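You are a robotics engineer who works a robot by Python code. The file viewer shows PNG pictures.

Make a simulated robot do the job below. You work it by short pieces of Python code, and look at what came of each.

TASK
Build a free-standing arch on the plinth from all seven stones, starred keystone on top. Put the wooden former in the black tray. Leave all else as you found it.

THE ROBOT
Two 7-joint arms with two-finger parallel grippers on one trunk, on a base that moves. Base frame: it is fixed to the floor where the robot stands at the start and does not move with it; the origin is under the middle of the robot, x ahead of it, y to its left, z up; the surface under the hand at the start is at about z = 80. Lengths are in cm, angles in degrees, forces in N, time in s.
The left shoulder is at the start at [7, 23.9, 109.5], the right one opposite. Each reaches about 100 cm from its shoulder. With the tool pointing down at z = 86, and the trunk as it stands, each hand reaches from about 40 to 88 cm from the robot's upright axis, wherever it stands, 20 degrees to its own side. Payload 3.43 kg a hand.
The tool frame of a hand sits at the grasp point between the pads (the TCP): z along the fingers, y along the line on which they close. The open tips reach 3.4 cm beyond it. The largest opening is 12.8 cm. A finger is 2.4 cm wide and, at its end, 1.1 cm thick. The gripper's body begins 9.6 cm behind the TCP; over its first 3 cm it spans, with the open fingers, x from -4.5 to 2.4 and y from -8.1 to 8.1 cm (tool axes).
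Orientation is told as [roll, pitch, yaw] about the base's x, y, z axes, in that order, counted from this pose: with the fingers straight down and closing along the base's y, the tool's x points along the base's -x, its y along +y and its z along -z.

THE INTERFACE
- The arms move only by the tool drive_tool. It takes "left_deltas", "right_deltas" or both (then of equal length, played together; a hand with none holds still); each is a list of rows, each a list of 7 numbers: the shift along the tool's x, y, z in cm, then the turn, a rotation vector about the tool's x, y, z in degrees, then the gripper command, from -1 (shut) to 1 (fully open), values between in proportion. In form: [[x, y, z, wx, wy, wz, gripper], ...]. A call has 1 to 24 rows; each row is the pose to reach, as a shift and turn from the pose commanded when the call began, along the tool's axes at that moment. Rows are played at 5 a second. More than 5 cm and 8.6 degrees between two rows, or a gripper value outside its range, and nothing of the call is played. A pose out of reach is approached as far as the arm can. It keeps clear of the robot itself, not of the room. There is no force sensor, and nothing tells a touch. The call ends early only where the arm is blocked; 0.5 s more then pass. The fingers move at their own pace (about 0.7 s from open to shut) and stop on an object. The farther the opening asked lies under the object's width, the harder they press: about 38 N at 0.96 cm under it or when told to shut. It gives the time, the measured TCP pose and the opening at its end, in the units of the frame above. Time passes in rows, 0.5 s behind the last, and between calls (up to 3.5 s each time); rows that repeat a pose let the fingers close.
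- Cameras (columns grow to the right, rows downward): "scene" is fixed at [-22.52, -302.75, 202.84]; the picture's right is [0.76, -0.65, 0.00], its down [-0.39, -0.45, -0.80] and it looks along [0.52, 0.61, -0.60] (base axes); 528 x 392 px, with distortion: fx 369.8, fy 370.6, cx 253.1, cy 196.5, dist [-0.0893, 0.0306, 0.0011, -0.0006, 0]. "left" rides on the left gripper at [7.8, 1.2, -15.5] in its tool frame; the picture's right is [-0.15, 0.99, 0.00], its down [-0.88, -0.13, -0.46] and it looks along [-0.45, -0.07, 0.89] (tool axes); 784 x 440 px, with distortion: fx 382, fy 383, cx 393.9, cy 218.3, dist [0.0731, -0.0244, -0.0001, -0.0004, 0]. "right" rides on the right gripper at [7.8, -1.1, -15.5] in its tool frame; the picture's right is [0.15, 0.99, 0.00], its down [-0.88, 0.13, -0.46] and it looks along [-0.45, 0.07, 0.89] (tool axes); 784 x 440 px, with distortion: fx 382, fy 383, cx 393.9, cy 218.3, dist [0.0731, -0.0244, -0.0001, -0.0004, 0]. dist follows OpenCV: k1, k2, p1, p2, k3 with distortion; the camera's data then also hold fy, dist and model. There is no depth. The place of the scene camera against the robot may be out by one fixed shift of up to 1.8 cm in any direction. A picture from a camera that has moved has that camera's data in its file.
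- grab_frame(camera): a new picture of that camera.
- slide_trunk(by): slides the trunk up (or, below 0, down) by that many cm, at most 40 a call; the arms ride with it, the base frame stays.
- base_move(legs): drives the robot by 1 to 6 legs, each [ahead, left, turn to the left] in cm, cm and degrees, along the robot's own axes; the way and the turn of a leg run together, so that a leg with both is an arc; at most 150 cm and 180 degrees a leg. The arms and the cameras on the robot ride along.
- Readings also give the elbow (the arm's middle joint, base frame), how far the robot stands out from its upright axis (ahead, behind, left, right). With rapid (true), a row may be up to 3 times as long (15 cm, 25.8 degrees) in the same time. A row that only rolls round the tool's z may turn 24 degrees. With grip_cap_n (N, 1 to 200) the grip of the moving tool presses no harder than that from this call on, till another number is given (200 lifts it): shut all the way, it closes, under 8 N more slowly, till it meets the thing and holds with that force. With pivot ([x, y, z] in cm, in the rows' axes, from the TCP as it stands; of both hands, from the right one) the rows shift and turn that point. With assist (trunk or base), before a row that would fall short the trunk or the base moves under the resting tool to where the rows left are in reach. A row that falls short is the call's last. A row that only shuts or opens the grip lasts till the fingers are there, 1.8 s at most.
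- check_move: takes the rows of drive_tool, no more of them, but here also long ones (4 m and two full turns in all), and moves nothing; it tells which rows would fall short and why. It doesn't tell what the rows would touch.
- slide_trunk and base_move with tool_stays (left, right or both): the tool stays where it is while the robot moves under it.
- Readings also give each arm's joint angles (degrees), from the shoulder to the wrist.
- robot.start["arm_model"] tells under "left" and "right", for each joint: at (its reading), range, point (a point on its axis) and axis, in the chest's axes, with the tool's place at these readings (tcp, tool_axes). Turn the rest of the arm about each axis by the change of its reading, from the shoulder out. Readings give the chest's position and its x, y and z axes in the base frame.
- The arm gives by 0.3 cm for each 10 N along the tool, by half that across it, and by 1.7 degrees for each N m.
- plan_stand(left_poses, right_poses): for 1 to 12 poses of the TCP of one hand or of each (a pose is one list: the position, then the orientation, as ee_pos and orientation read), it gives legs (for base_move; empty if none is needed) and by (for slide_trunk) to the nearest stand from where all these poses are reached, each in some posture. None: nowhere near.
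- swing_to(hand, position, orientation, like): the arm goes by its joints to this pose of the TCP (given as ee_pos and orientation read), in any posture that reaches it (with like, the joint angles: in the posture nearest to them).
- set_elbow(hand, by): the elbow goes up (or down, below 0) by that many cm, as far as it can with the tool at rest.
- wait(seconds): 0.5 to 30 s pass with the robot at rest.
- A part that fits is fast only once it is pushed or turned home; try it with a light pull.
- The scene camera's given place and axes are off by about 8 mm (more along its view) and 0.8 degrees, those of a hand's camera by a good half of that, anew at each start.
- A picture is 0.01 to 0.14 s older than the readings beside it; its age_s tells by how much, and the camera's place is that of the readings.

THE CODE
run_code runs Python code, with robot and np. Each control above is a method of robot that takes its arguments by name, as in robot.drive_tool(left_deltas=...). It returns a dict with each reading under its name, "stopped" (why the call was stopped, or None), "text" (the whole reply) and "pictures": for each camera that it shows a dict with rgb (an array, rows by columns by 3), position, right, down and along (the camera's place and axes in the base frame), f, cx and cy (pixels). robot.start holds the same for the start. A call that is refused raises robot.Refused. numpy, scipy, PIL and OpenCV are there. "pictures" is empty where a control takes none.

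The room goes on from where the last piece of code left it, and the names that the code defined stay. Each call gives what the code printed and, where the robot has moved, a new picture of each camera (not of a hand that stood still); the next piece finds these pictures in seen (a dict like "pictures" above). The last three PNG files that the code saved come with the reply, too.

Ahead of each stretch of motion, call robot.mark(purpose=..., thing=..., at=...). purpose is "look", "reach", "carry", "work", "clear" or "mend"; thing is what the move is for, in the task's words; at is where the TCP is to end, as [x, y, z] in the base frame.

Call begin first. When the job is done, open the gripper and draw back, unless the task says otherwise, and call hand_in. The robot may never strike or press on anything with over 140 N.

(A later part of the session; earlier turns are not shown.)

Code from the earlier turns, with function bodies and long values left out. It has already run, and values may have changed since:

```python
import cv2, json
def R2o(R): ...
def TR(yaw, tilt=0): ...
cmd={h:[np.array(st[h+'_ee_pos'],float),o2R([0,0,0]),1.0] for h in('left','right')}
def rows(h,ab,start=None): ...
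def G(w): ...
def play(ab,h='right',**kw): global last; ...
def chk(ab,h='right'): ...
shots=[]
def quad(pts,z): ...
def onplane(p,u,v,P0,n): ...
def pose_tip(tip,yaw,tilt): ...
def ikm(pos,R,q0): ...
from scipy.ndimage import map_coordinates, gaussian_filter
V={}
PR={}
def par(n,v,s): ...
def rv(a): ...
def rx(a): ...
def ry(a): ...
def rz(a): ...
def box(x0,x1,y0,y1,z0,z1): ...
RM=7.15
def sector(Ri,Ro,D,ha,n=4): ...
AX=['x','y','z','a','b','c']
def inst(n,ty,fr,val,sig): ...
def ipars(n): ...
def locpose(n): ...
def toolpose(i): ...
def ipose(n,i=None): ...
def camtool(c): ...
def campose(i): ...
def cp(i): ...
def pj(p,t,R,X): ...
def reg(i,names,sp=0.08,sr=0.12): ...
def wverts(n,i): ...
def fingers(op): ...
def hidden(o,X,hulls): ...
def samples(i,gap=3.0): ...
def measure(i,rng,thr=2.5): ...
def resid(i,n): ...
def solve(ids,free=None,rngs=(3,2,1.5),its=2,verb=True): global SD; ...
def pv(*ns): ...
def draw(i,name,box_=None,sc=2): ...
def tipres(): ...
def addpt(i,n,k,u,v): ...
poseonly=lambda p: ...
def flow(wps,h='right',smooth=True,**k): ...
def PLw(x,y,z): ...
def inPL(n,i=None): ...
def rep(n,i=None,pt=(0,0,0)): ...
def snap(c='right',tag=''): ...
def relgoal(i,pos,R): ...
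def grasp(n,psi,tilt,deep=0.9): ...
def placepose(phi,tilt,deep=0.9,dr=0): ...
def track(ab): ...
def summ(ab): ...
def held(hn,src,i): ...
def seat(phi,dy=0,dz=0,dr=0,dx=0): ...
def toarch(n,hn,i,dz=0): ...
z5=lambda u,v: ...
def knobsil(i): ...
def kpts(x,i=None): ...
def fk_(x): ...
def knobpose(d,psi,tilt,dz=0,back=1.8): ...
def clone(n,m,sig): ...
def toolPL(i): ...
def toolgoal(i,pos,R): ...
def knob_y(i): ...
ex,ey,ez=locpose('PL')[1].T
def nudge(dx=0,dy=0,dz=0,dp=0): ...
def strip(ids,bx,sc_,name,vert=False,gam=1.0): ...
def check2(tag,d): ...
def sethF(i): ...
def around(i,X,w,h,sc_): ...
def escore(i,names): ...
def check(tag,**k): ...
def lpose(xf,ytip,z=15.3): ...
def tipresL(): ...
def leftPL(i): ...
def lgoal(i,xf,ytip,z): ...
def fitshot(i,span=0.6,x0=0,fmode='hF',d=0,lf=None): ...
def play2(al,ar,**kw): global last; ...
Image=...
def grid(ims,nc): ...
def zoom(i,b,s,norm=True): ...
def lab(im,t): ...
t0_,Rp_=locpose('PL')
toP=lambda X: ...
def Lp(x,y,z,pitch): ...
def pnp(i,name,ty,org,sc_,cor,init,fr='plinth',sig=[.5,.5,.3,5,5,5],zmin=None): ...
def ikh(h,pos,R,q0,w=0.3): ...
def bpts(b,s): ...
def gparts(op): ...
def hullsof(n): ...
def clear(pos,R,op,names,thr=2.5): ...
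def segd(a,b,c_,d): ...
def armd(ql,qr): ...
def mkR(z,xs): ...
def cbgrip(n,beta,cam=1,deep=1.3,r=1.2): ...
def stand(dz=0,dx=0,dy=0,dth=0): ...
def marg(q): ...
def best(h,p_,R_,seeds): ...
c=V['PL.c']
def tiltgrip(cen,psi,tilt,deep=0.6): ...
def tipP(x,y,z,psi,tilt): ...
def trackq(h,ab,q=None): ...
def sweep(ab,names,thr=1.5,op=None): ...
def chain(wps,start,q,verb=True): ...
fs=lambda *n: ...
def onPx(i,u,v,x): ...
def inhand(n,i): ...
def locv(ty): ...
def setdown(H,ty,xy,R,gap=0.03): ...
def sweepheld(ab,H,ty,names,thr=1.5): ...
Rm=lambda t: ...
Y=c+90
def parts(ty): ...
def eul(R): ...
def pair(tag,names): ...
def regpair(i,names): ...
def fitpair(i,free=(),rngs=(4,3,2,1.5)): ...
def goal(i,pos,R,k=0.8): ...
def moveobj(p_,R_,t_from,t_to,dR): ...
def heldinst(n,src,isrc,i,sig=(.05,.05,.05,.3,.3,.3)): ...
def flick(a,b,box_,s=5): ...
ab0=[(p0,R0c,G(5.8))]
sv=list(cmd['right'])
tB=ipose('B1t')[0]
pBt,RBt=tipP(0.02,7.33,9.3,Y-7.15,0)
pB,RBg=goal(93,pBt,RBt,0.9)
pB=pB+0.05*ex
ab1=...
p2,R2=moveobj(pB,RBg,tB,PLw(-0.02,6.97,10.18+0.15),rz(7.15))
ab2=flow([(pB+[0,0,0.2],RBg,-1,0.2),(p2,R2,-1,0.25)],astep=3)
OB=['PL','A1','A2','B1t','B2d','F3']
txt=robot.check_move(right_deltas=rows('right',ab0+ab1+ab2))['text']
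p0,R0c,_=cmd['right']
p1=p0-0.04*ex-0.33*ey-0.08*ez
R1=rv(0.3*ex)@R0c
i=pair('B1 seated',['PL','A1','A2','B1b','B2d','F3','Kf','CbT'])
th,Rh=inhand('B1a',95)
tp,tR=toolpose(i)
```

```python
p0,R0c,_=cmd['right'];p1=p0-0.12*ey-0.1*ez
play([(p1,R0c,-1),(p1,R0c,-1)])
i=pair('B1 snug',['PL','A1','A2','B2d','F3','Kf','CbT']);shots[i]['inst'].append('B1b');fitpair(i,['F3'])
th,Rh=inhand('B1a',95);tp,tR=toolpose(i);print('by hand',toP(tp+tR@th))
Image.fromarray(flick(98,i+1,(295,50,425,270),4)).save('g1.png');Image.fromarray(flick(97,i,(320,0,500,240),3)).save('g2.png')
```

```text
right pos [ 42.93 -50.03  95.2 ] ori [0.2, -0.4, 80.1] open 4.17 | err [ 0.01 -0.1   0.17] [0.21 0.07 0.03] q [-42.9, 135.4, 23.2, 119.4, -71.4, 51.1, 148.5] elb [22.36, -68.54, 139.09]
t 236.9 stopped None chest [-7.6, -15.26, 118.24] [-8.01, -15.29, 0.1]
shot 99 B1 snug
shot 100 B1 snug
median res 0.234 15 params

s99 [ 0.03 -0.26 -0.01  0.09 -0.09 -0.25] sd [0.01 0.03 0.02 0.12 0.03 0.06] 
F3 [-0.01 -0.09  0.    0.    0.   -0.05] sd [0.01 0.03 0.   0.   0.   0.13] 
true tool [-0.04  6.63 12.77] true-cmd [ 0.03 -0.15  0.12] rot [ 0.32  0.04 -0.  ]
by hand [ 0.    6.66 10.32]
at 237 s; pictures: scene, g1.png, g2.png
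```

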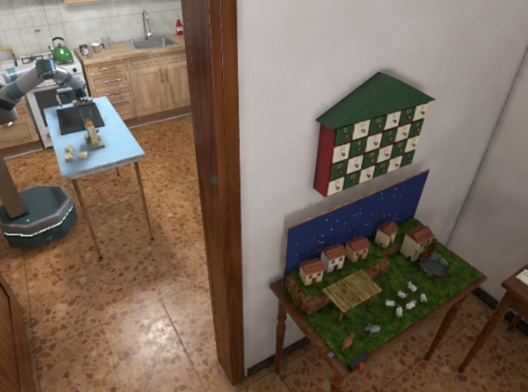

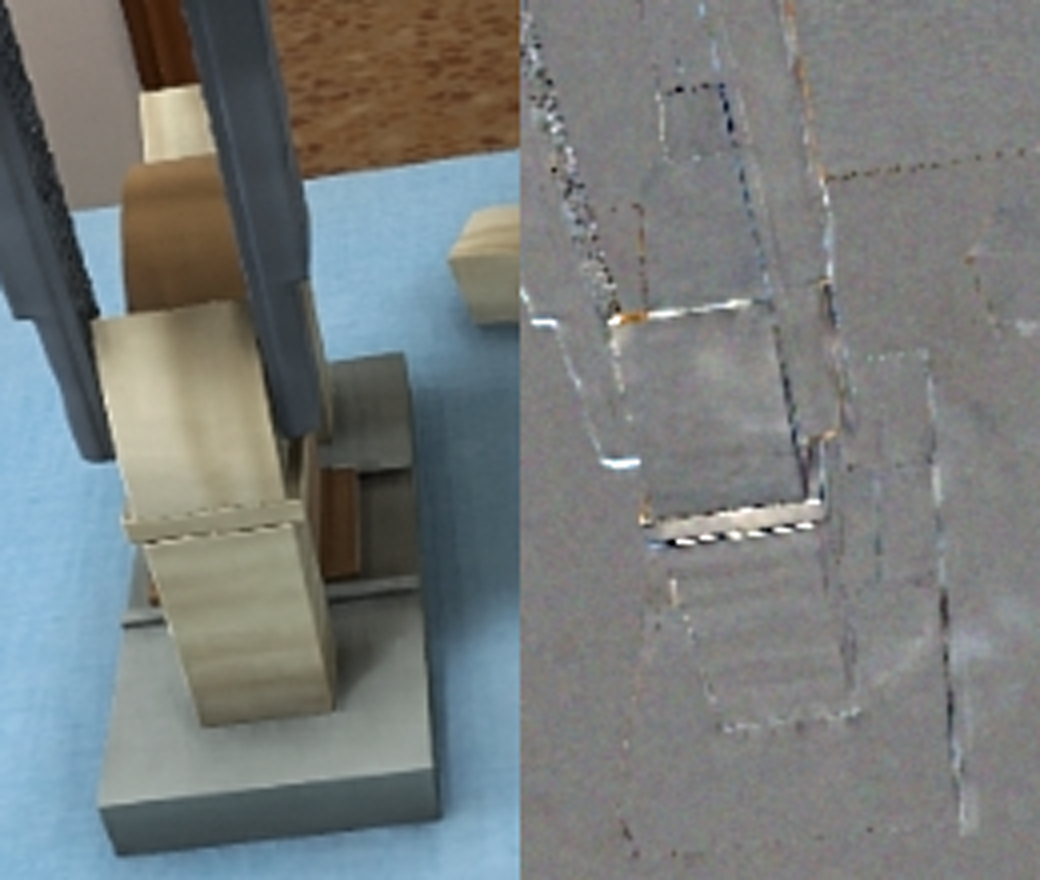

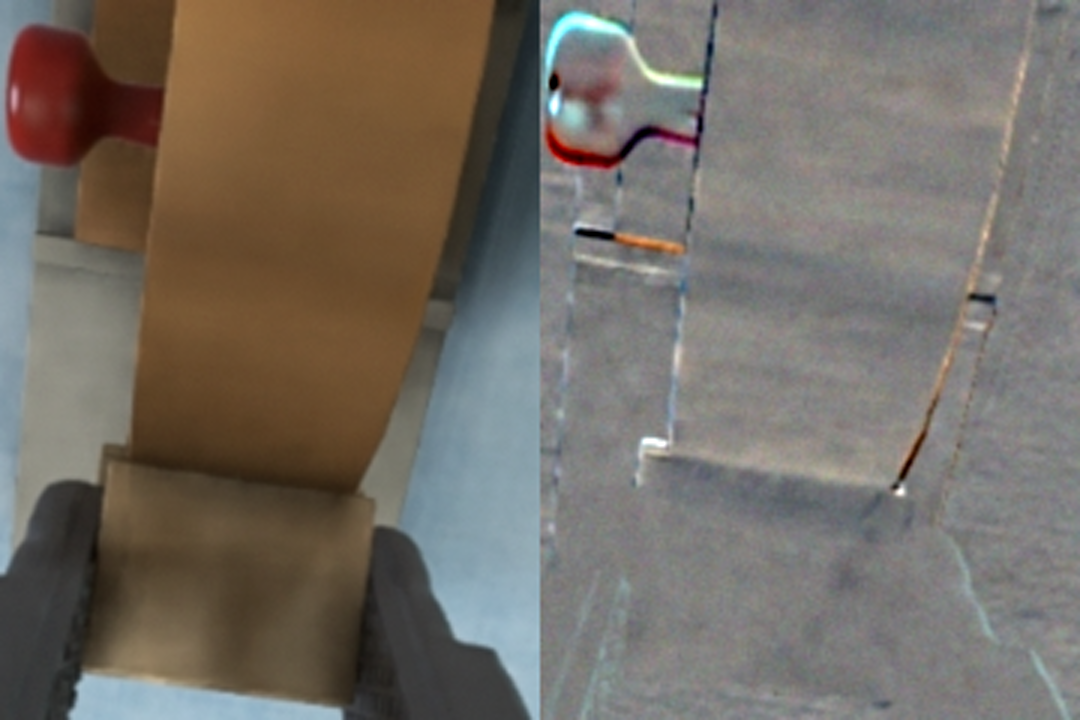

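```python
p0,R0c,_=cmd['right'];p1=p0-0.15*ez+0.02*ey
play([(p1,R0c,-1),(p1,R0c,-1)])
i=pair('B1 down',['PL','A1','A2','B2d','F3','Kf','CbT']);shots[i]['inst'].append('B1b');fitpair(i,['F3'])
th,Rh=inhand('B1a',95);tp,tR=toolpose(i);print('by hand',toP(tp+tR@th))
Image.fromarray(flick(100,i+1,(295,50,425,270),4)).save('g1.png');Image.fromarray(flick(99,i,(320,0,500,240),3)).save('g2.png')
```

```text
right pos [ 42.93 -50.03  95.2 ] ori [0.3, -0.3, 80.1] open 4.17 | err [ 0.   -0.12  0.32] [0.13 0.19 0.03] q [-43.0, 135.4, 23.2, 119.3, -71.3, 51.1, 148.4] elb [22.36, -68.54, 139.09]
t 237.6 stopped None chest [-7.63, -15.23, 118.3] [-8.01, -15.29, 0.1]
shot 101 B1 down
shot 102 B1 down
median res 0.245 15 params

s101 [ 0.03 -0.18 -0.01 -0.02 -0.09 -0.11] sd [0.01 0.03 0.02 0.12 0.03 0.06] 
F3 [ 0.   -0.09  0.    0.    0.    0.2 ] sd [0.01 0.03 0.   0.   0.   0.13] 
true tool [-0.05  6.71 12.76] true-cmd [ 0.02 -0.09  0.26] rot [0.2  0.05 0.12]
by hand [-0.01  6.73 10.31]
at 238 s; pictures: scene, g1.png, g2.png
```

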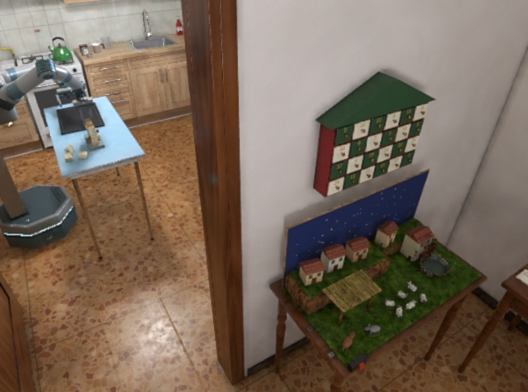

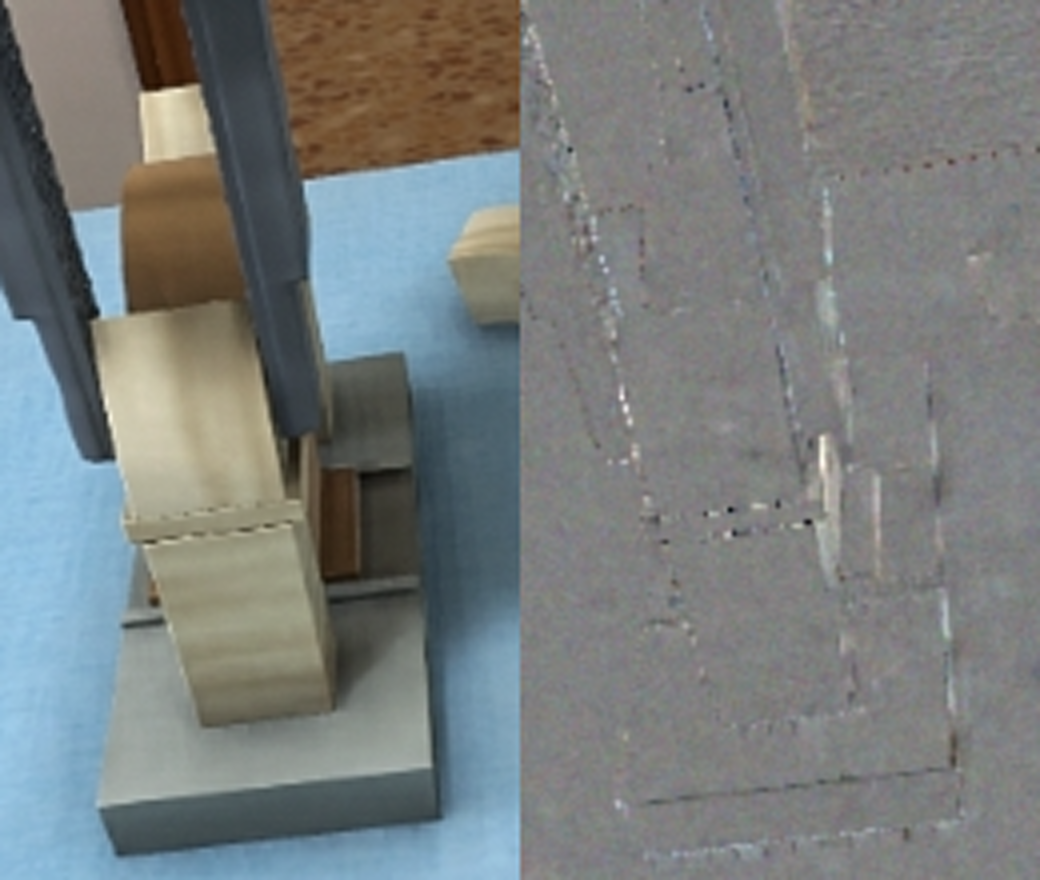

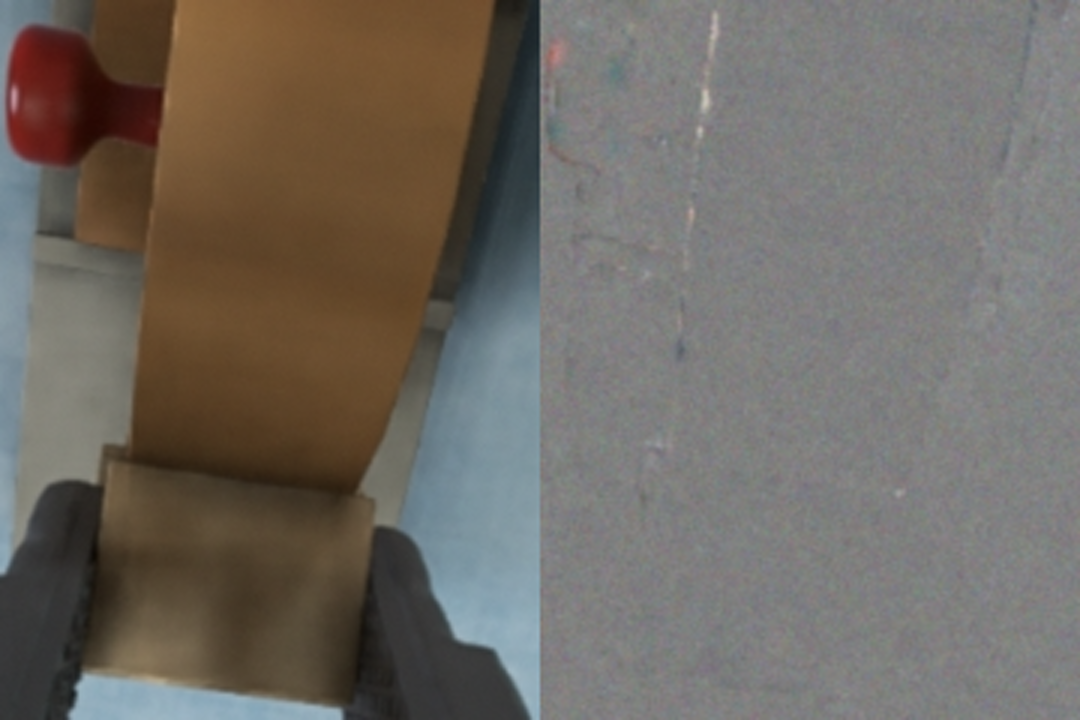

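```python
p0,R0c,_=cmd['right'];p1=p0+0.27*ez
inst('B1d','vous','plinth',[-0.01,6.70,10.18,-72,0,0],[.08,.08,.04,.3,.3,.5])
ab0=[(p1,R0c,-1),(p1,R0c,-1),(p1,R0c,G(5.8))]
sv=list(cmd['right']);cmd['right']=list(ab0[-1])
cA=toP(ipose('CaT')[0]);yA=Y+V['CaT.c']
ab1=flow([(p1+[0,0,5.5],R0c,G(6),2.8),(*tipP(-7,1,15.5,Y-3,2),G(6)),(*tipP(-16,-11,11,yA,1),G(6.2)),(*tipP(cA[0],cA[1],5.0,yA,0),G(6.2),3.2)])
cmd['right']=sv;OB=['PL','A1','A2','B1d','B2d','F3','Kf','CbT','CaT'];sweep(ab1,OB,2.0)
txt=robot.check_move(right_deltas=rows('right',ab0+ab1+[(*tipP(cA[0],cA[1],-1,yA,0),0)]))['text'];print(txt,len(ab0+ab1));summ(ab0+ab1)
p_,R_=tiltgrip(ipose('Kf')[0]+ipose('Kf')[1][:,2]*0.5,52.4+c+90,36,0.8);print('K pick',clear(p_,R_,6,['PL','A1','A2','B1d','B2d','F3','C2s'],5))
if 'every row' in txt:
    robot.mark(purpose='reach',thing='wedge stone',at=list(map(float,tipP(cA[0],cA[1],-1,yA,0)[0])))
    play(ab0+ab1)
    i=pair('above Ca',['PL','A1','A2','B1d','B2d','F3','Kf','CbT','CaT'])
    for k_,s_ in zip(AX,[.3,.3,.05,.5,.5,3]): PR['CaT.'+k_]=(V['CaT.'+k_],s_)
    fitpair(i,['CaT','B1d','F3']);draw(i,'g1.png',None,1.5);Image.fromarray(flick(102,i+1,(295,50,425,270),4)).save('g2.png')
```

```text
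clearances {'fing/A1': (1.92, 0), 'fing/B1d': (0.74, 0), 'fing/F3': (1.07, 0), 'fing/CaT': (1.61, 13)}
every row is in reach 17
n 17 end q [ 13. 121. -50. 133. -89.  45. 135.] maxerr 0.0 elbow end [ -4. -77. 138.] lowest [  4. -78. 136.]
K pick {'fing/table': 0.95, 'body/A2': 2.05, 'body/B2d': 1.3, 'body/F3': 2.05, 'body/C2s': 1.36, 'cam/A2': 2.89, 'cam/B2d': 2.9, 'cam/C2s': 3.21}
right pos [ 19.38 -69.89  90.76] ori [0.1, -0.2, 70.8] open 6.19 | err [-0.11 -0.17 -0.01] [ 0.22  0.03 -0.07] q [18.7, 119.2, -53.1, 134.0, -89.3, 48.6, 134.6] elb [-5.39, -78.02, 136.77]
t 241.6 stopped None chest [-7.7, -15.25, 118.42] [-8.01, -15.3, -0.0]
shot 103 above Ca
shot 104 above Ca
median res 0.211 27 params

s103 [ 0.06 -0.16  0.14 -0.19 -0.28  0.15] sd [0.01 0.02 0.03 0.1  0.06 0.04] 
CaT [-19.6  -17.03  -0.21 -71.59   0.16  -5.93] sd [0.02 0.02 0.03 0.41 0.4  0.33] 
B1d [ -0.01   6.73  10.18 -71.96  -0.03   0.02] sd [0.02 0.05 0.03 0.29 0.26 0.4 ] 
F3 [ 0.02 -0.05  0.    0.    0.   -0.06] sd [0.02 0.07 0.   0.   0.   0.25] 
true tool [-19.75 -16.96   8.43] true-cmd [-0.09 -0.14  0.03] rot [ 0.18 -0.12  0.14]
at 242 s; pictures: scene, right, g1.png, g2.png
```

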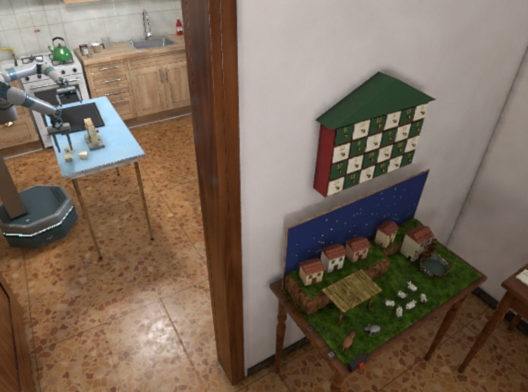

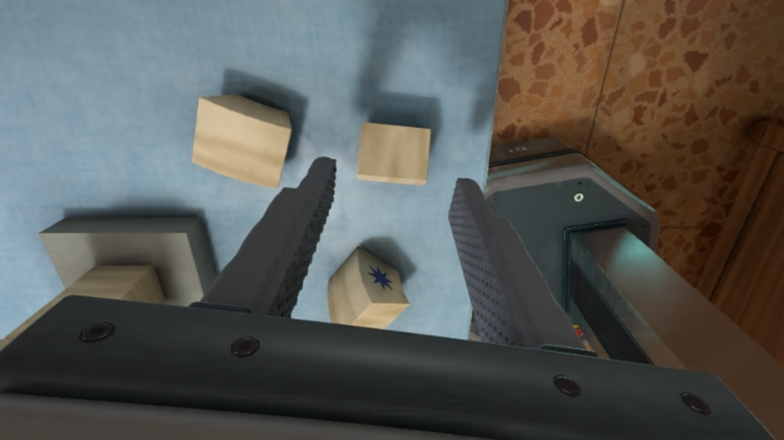

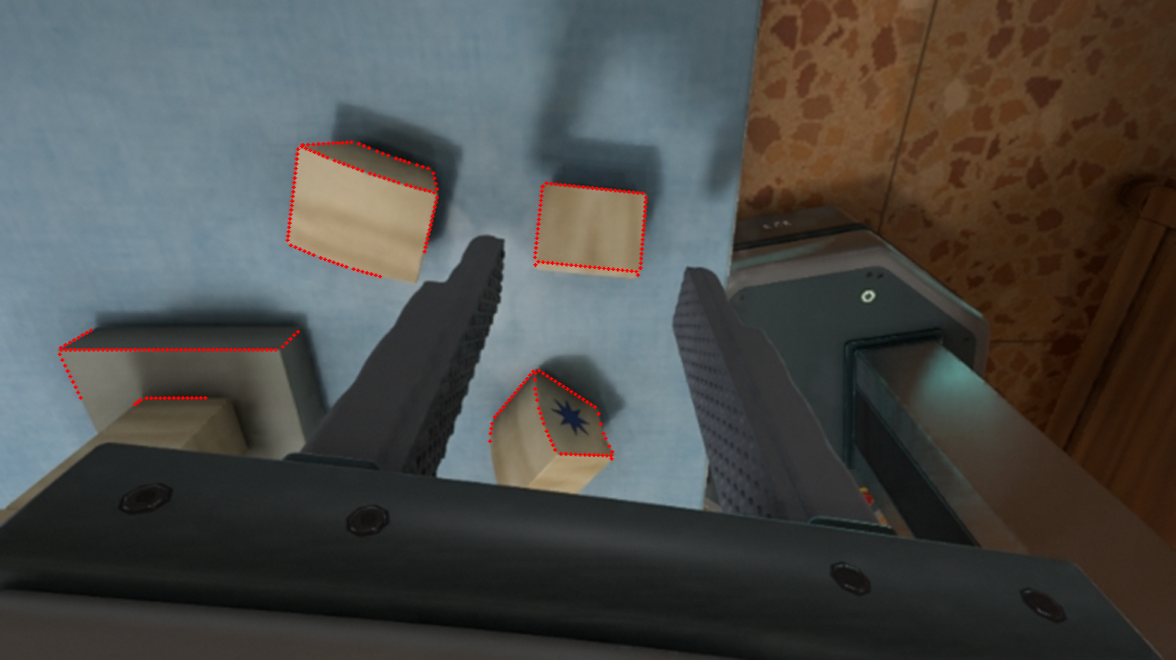

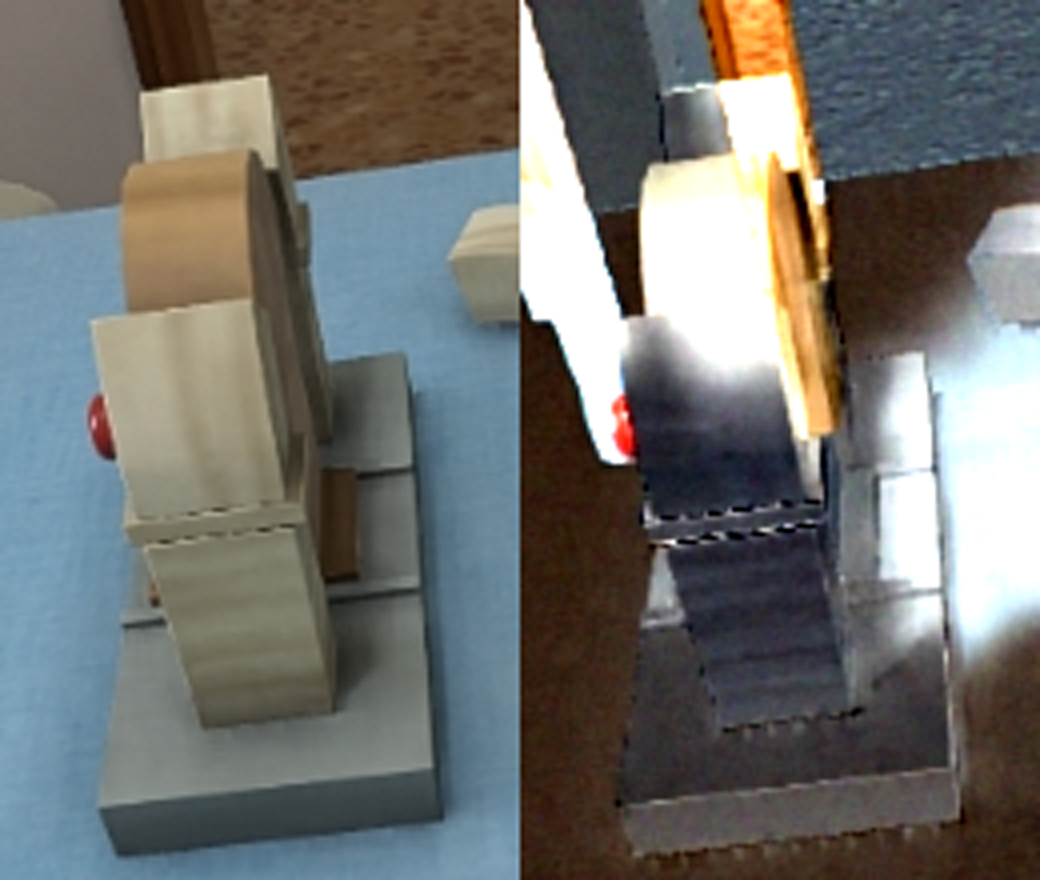

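```python
ids=[94,96,98,100,102,104]
Image.fromarray(grid([lab(zoom(j,(315,118,385,238),7),j) for j in ids],3)).save('g1.png')
def prof(j,p0,p1,half=6):
    p0=np.array(p0,float);p1=np.array(p1,float);t=np.linspace(0,1,40)[:,None];L=p0+(p1-p0)*t;ds=np.arange(-half,half+.01,0.1);g=shots[j]['p']['rgb'].astype(float).mean(2)
    return ds,np.array([map_coordinates(g,[L[:,1]+d,L[:,0]],order=1).mean() for d in ds])
def edge(j,p0,p1,half=2.5):
    ds,v=prof(j,p0,p1,half);g=np.abs(np.gradient(v));k=g.argmax();w=np.clip(g-0.4*g[k],0,None)*(np.abs(ds-ds[k])<1.3);return (ds*w).sum()/w.sum()
def valley(j,p0,p1,half=2):
    ds,v=prof(j,p0,p1,half);w=np.clip(np.percentile(v,60)-v,0,None);return (ds*w).sum()/w.sum()
for j in ids:
    print(j,'plinth front %.2f'%edge(j,(325,250.3),(398,243)),'pier base %.2f'%edge(j,(348,230.6),(375,228.2)),'cap line %.2f'%valley(j,(334,185),(366,182)),'B1 top %.2f'%edge(j,(328,128.6),(352,126),3.5),'B2 top %.2f'%edge(j,(333,72.2),(343,71.2)))
```

```text
94 plinth front -0.18 pier base 0.80 cap line -0.78 B1 top 1.83 B2 top -0.33
96 plinth front -0.25 pier base 0.78 cap line -0.87 B1 top 0.58 B2 top -0.31
98 plinth front -0.28 pier base 0.71 cap line -0.98 B1 top -0.23 B2 top -0.27
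100 plinth front -0.28 pier base 0.58 cap line -1.20 B1 top -0.84 B2 top -0.16
102 plinth front -0.38 pier base 0.53 cap line -1.24 B1 top -0.87 B2 top -0.13
104 plinth front -0.18 pier base 0.85 cap line -0.81 B1 top -0.98 B2 top -0.40
at 242 s; pictures: g1.png
```

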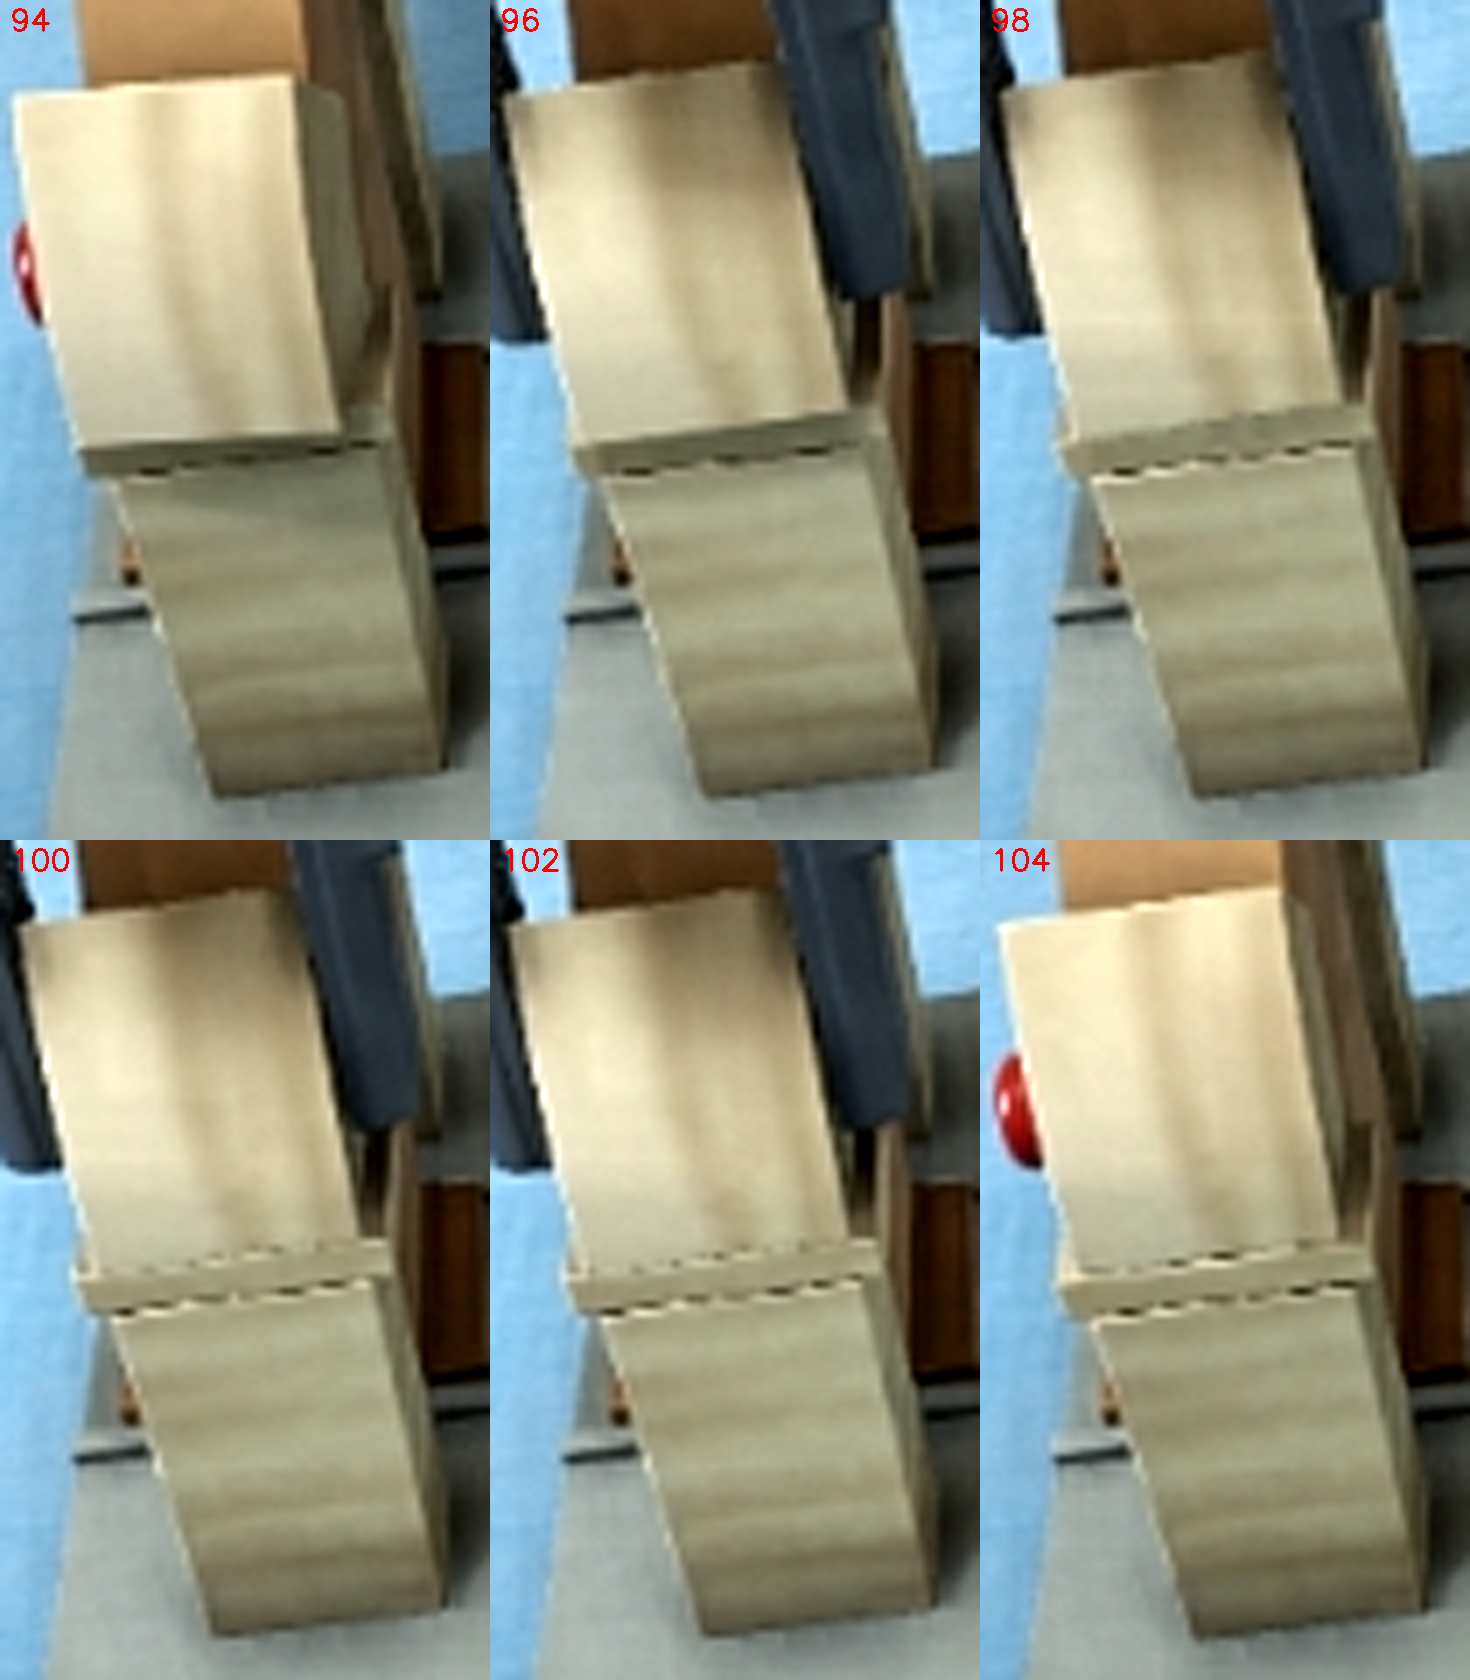

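```python
cA=toP(ipose('CaT')[0]);yA=Y+V['CaT.c']-0.5
pt_,Rt_=tipP(cA[0],cA[1]+0.05,-0.95,yA,0);pA,RA_=goal(103,pt_,Rt_,0.9)
ab=flow([(pA,RA_,G(5.4),1.8)])+[(pA,RA_,-1)]
robot.mark(purpose='reach',thing='wedge stone',at=list(map(float,pA)))
play(ab,grip_cap_n=20)
clone('CaT','Ca3',[.2,.2,.05,.7,.7,2]);i=pair('Ca gripped',['PL','A1','A2','B1d','B2d','F3','Kf','CbT','Ca3']);fitpair(i,['Ca3']);draw(i,'g1.png',(150,0,600,330),2)
Ha=inhand('Ca3',i);print(Ha)
def seatpose(H,phi,dr=0,dt=0,dy=0,dz=0,dx=0,tilt0=None):
    a=np.radians(phi);r_=np.array([0,np.sin(a),np.cos(a)]);t_=np.array([0,np.cos(a),-np.sin(a)])
    cen=PLw(*(np.array([dx,dy,V['H']+dz])+(RM+dr)*r_+dt*t_));best_=None
    for fl in(np.eye(3),rz(180)):
        R=Rp_@rx(-phi)@fl@H[1].T;sc_=np.trace(R.T@TR(Y,36))
        if best_ is None or sc_>best_[0]: best_=(sc_,R)
    R=best_[1];return cen-R@H[0],R
pC,RC1=seatpose(Ha,36,dy=-0.1);print(toP(pC),R2o(RC1))
p0,R0c,_=cmd['right'];OB=['PL','A1','A2','B1d','B2d','F3','Kf','CbT']
ab=flow([(p0+[0,0,7],R0c,-1,3.5),(*tipP(-12,-6,15,Y-3,15),-1),(pC+[0,0,5.5]-2.5*ex-0.3*ey,rv(-4*ex)@RC1,-1),(pC+[0,0,1.3]+0.15*ey,RC1,-1,2)])
sweep(ab,OB,2.0,op=4.2);sweepheld(ab,Ha,'vous',OB,2.5);chk(ab+[(pC,RC1,-1)]);summ(ab)
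```

```text
right pos [ 19.57 -69.9   84.8 ] ori [0.3, 0.1, 73.1] open 4.19 | err [-0.05 -0.13  0.01] [ 0.13  0.18 -0.22] q [15.5, 111.8, -55.9, 131.8, -100.0, 47.4, 138.8] elb [-3.1, -79.65, 132.1]
t 244.3 stopped None chest [-7.7, -15.25, 118.42] [-8.01, -15.29, 0.1]
shot 105 Ca gripped
shot 106 Ca gripped
median res 0.2 18 params

s105 [-0.03 -0.13  0.05  0.36 -0.47  0.25] sd [0.01 0.02 0.03 0.13 0.14 0.1 ] 
Ca3 [-19.54 -17.13  -0.22 -72.33   0.3   -6.36] sd [0.02 0.02 0.03 0.19 0.48 0.28] 
true tool [-19.55 -17.     2.46] true-cmd [-0.03 -0.14  0.04] rot [ 0.6  -0.22  0.09]
(array([ 0.15, -0.02,  2.69]), array([[-0.  , -0.3 , -0.96],
       [-1.  ,  0.01, -0.  ],
       [ 0.01,  0.96, -0.3 ]]))
[-0.04  2.62 15.97] [ -0.29 -36.78  79.75]
clearances {'fing/F3': (1.61, 14)}
held clearances {'F3': (1.06, 14), 'B1d': (0.98, 14)}
every row is in reach
n 15 end q [-33. 109.  19. 110. -42.  52. 108.] maxerr 0.0 elbow end [ 10. -79. 129.] lowest [  2. -81. 128.]
at 244 s; pictures: scene, right, g1.png
```

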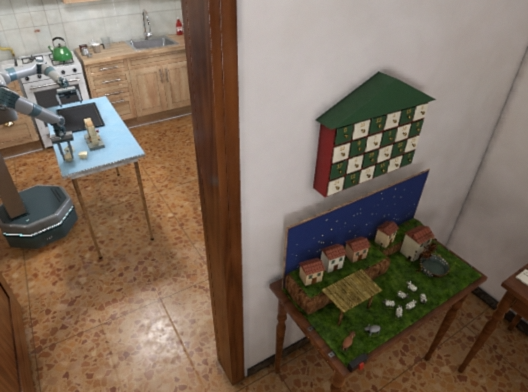

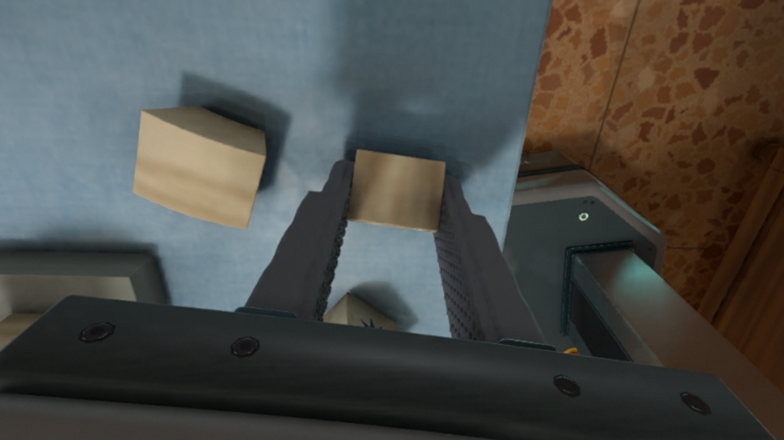

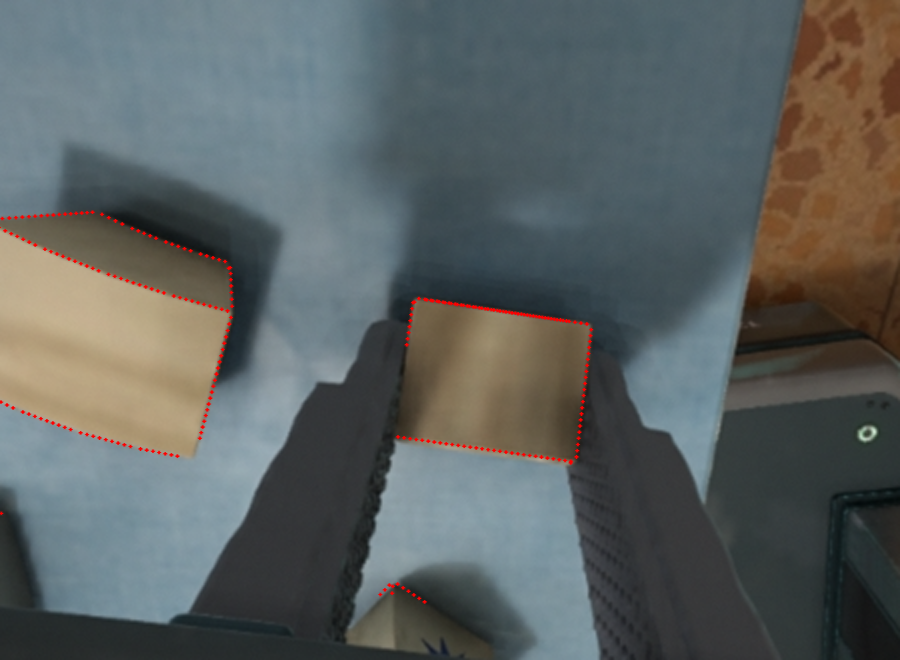

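```python
robot.mark(purpose='carry',thing='wedge stone',at=list(map(float,pC)))
play(ab)
BASE=['PL','A1','A2','B1d','B2d','F3']
i=pair('C1 over',BASE+['Kf','CbT']);heldinst('C1a','Ca3',105,i,(.08,.08,.08,.5,.3,.3));fitpair(i,['C1a','F3']);print(inhand('C1a',i));draw(i,'g1.png',(280,0,520,300),3);draw(i+1,'g2.png',(280,40,430,270),4)
```

```text
right pos [ 42.24 -53.92  99.54] ori [-0.3, -36.5, 79.9] open 4.19 | err [-0.01 -0.03 -0.11] [-0.27  0.04  0.15] q [-32.1, 108.3, 19.2, 110.9, -44.2, 52.9, 110.0] elb [9.23, -79.63, 129.0]
t 248.1 stopped None chest [-7.57, -15.35, 118.3] [-8.01, -15.29, 0.1]
shot 107 C1 over
shot 108 C1 over
median res 0.236 21 params

s107 [-0.06 -0.05 -0.03  0.24 -0.24 -0.08] sd [0.01 0.04 0.02 0.12 0.06 0.11] 
C1a [ -0.04   4.02  14.93 -35.91  -0.31   0.07] sd [0.01 0.03 0.02 0.17 0.2  0.21] 
F3 [ 0.   -0.05  0.    0.    0.   -0.01] sd [0.01 0.05 0.   0.   0.   0.16] 
true tool [-0.08  2.63 17.12] true-cmd [-0.04 -0.14 -0.16] rot [-0.07 -0.09  0.03]
(array([ 0.19, -0.02,  2.58]), array([[-0.  , -0.3 , -0.95],
       [-1.  ,  0.01,  0.  ],
       [ 0.  ,  0.95, -0.3 ]]))
at 248 s; pictures: scene, right, g1.png, g2.png
```

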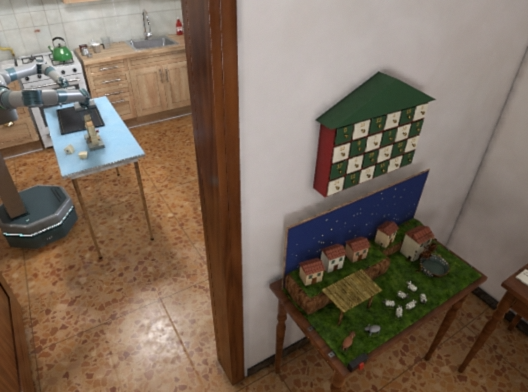

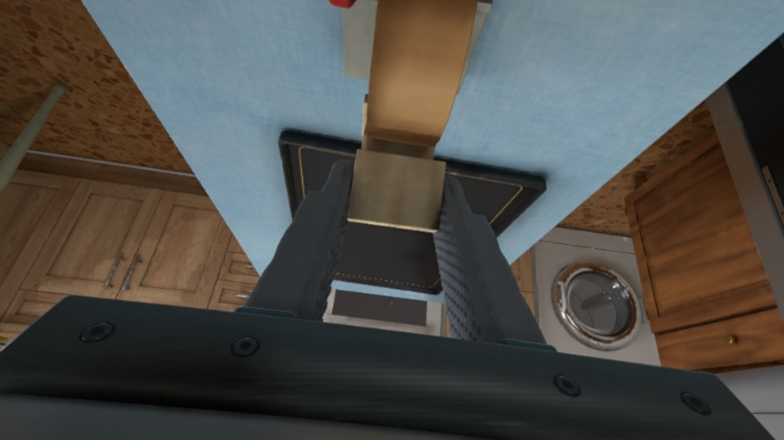

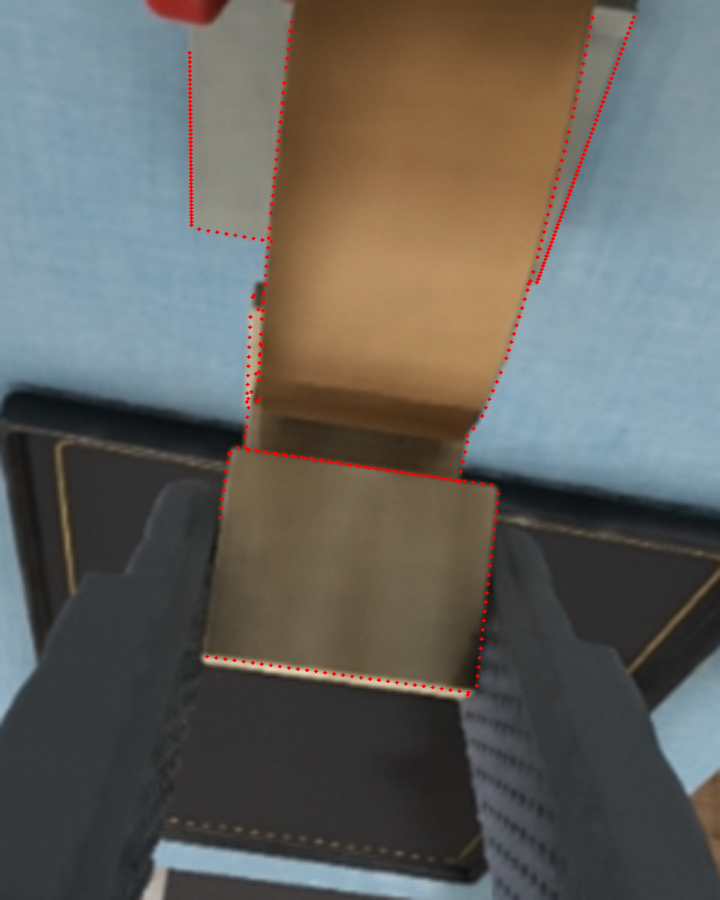

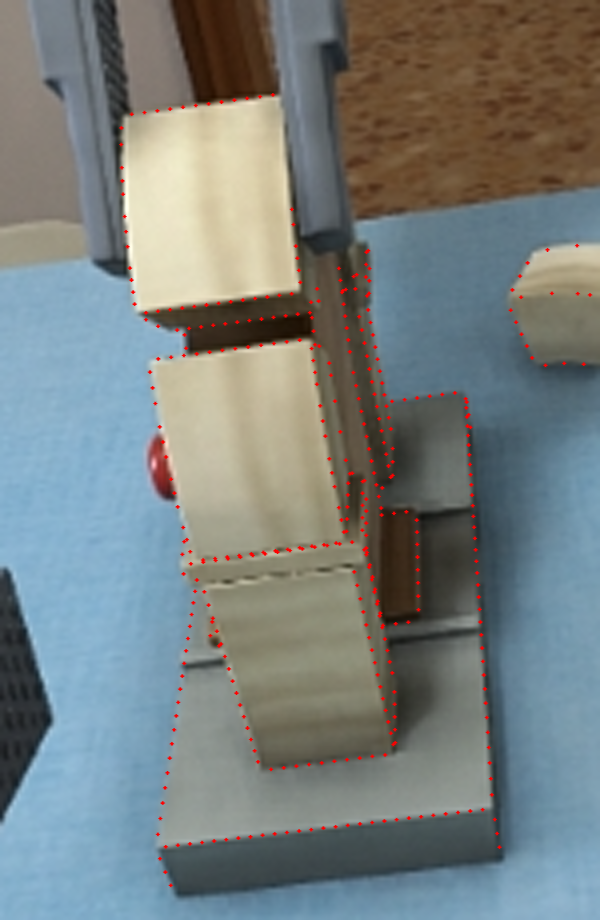

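```python
p0,R0c,_=cmd['right'];p1=p0+0.04*ex+0.11*ey-1.1*ez
play(flow([(p1,R0c,-1,0.35)])+[(p1,R0c,-1)])
i=pair('C1 on seat',BASE+['Kf','CbT']);heldinst('C1b','C1a',107,i,(.05,.05,.05,.3,.3,.3));fitpair(i,['C1b']);
Image.fromarray(np.hstack([zoom(i+1,(305,60,385,200),7),cv2.resize(zoom(i,(330,90,470,240),7),(915,980))])).save('g1.png');Image.fromarray(flick(108,i+1,(295,50,425,270),4)).save('g2.png')
```

```text
right pos [ 42.33 -54.09  98.57] ori [-0.3, -36.5, 79.8] open 4.19 | err [ 0.02 -0.3   0.02] [-0.27  0.04  0.05] q [-33.8, 108.6, 19.3, 110.6, -44.0, 51.7, 109.0] elb [9.4, -79.47, 128.89]
t 249.5 stopped None chest [-7.55, -15.36, 118.3] [-8.01, -15.29, -0.0]
shot 109 C1 on seat
shot 110 C1 on seat
median res 0.228 18 params

s109 [-0.05  0.09 -0.15 -0.12 -0.06 -0.07] sd [0.01 0.01 0.02 0.07 0.05 0.07] 
C1b [  0.16   4.06  13.99 -36.12  -0.48   0.02] sd [0.01 0.02 0.01 0.25 0.21 0.22] 
true tool [ 0.11  2.74 16.1 ] true-cmd [ 0.11 -0.14 -0.07] rot [-0.29 -0.06 -0.03]
at 250 s; pictures: scene, right, g1.png, g2.png
```

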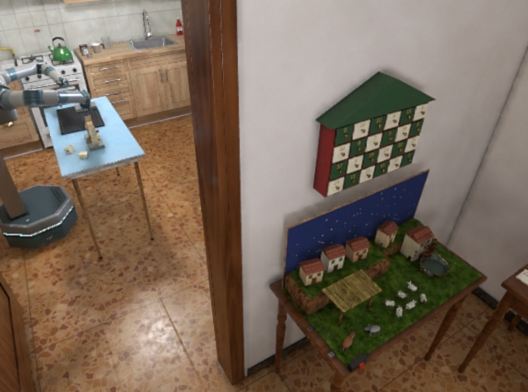

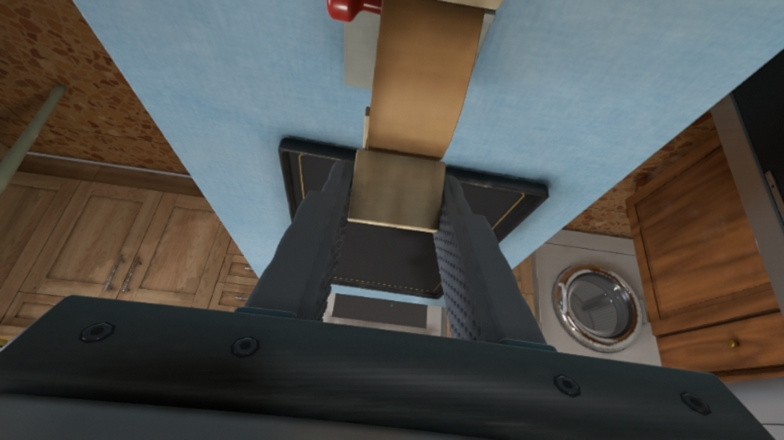

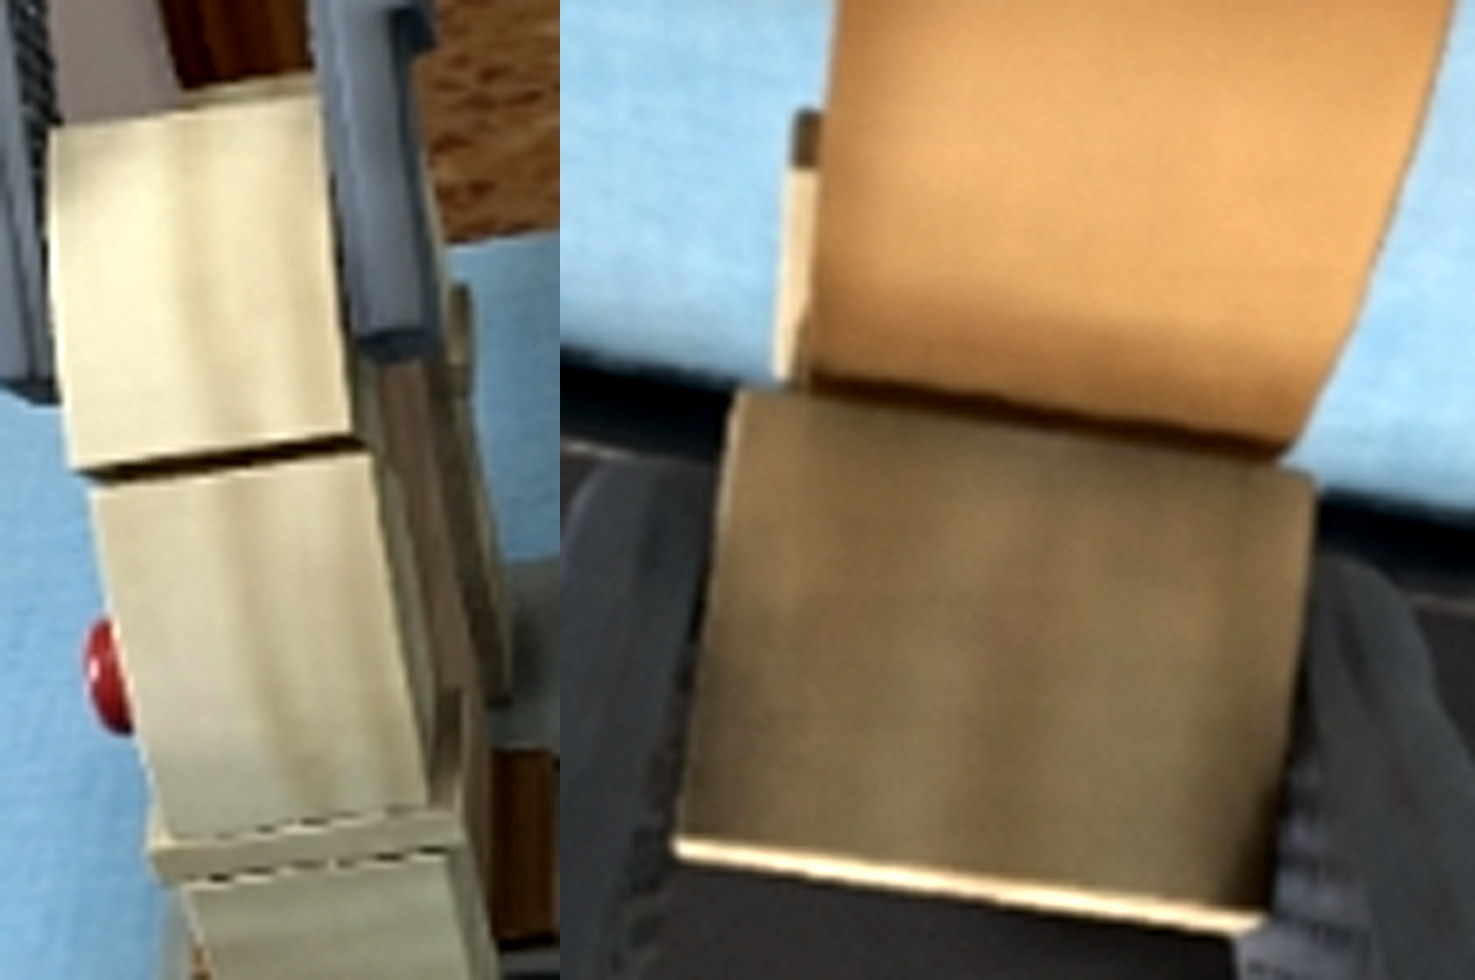

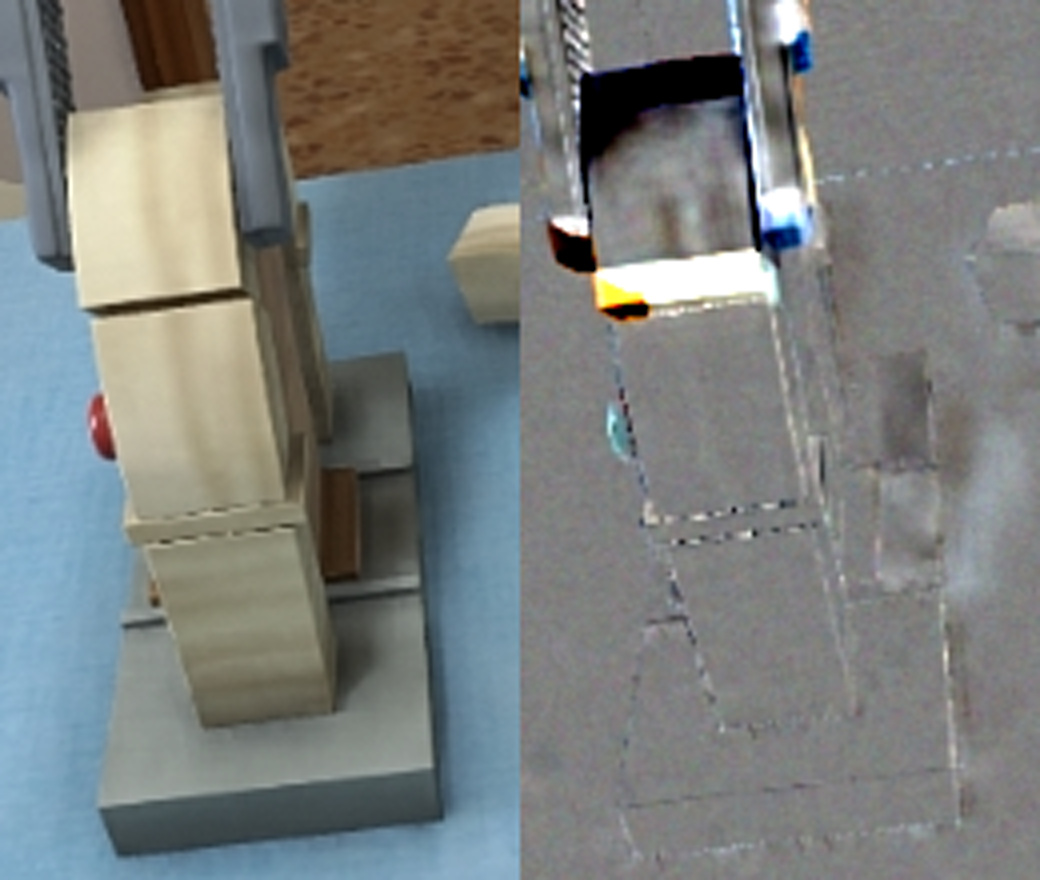

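```python
p0,R0c,_=cmd['right'];p1=p0-0.17*ex+0.02*ey-0.19*ez
play([(p0+(p1-p0)*[1,1,0.4],R0c,-1),(p1,R0c,-1),(p1,R0c,-1)])
i=pair('C1 on seat 2',BASE+['Kf','CbT']);heldinst('C1c','C1b',109,i,(.05,.05,.05,.3,.3,.3));fitpair(i,['C1c']);
Image.fromarray(np.hstack([zoom(i+1,(305,60,385,200),7),cv2.resize(zoom(i,(330,90,470,240),7),(915,980))])).save('g1.png');Image.fromarray(flick(110,i+1,(295,50,425,270),4)).save('g2.png')
```

```text
right pos [ 42.14 -53.91  98.37] ori [-0.2, -36.5, 79.8] open 4.19 | err [-0.   -0.17  0.01] [-0.26  0.12  0.11] q [-33.7, 108.4, 19.0, 111.0, -44.3, 51.5, 109.1] elb [9.39, -79.5, 128.57]
t 250.2 stopped None chest [-7.57, -15.36, 118.3] [-8.01, -15.29, 0.1]
shot 111 C1 on seat 2
shot 112 C1 on seat 2
median res 0.239 18 params

s111 [ 0.07  0.16 -0.11 -0.09 -0.03 -0.14] sd [0.01 0.01 0.02 0.08 0.05 0.07] 
C1c [ -0.03   4.06  13.88 -36.31  -0.58   0.22] sd [0.01 0.02 0.01 0.25 0.21 0.22] 
true tool [-0.08  2.77 15.95] true-cmd [ 0.08 -0.13 -0.03] rot [-0.29  0.03 -0.01]
at 250 s; pictures: scene, g1.png, g2.png
```

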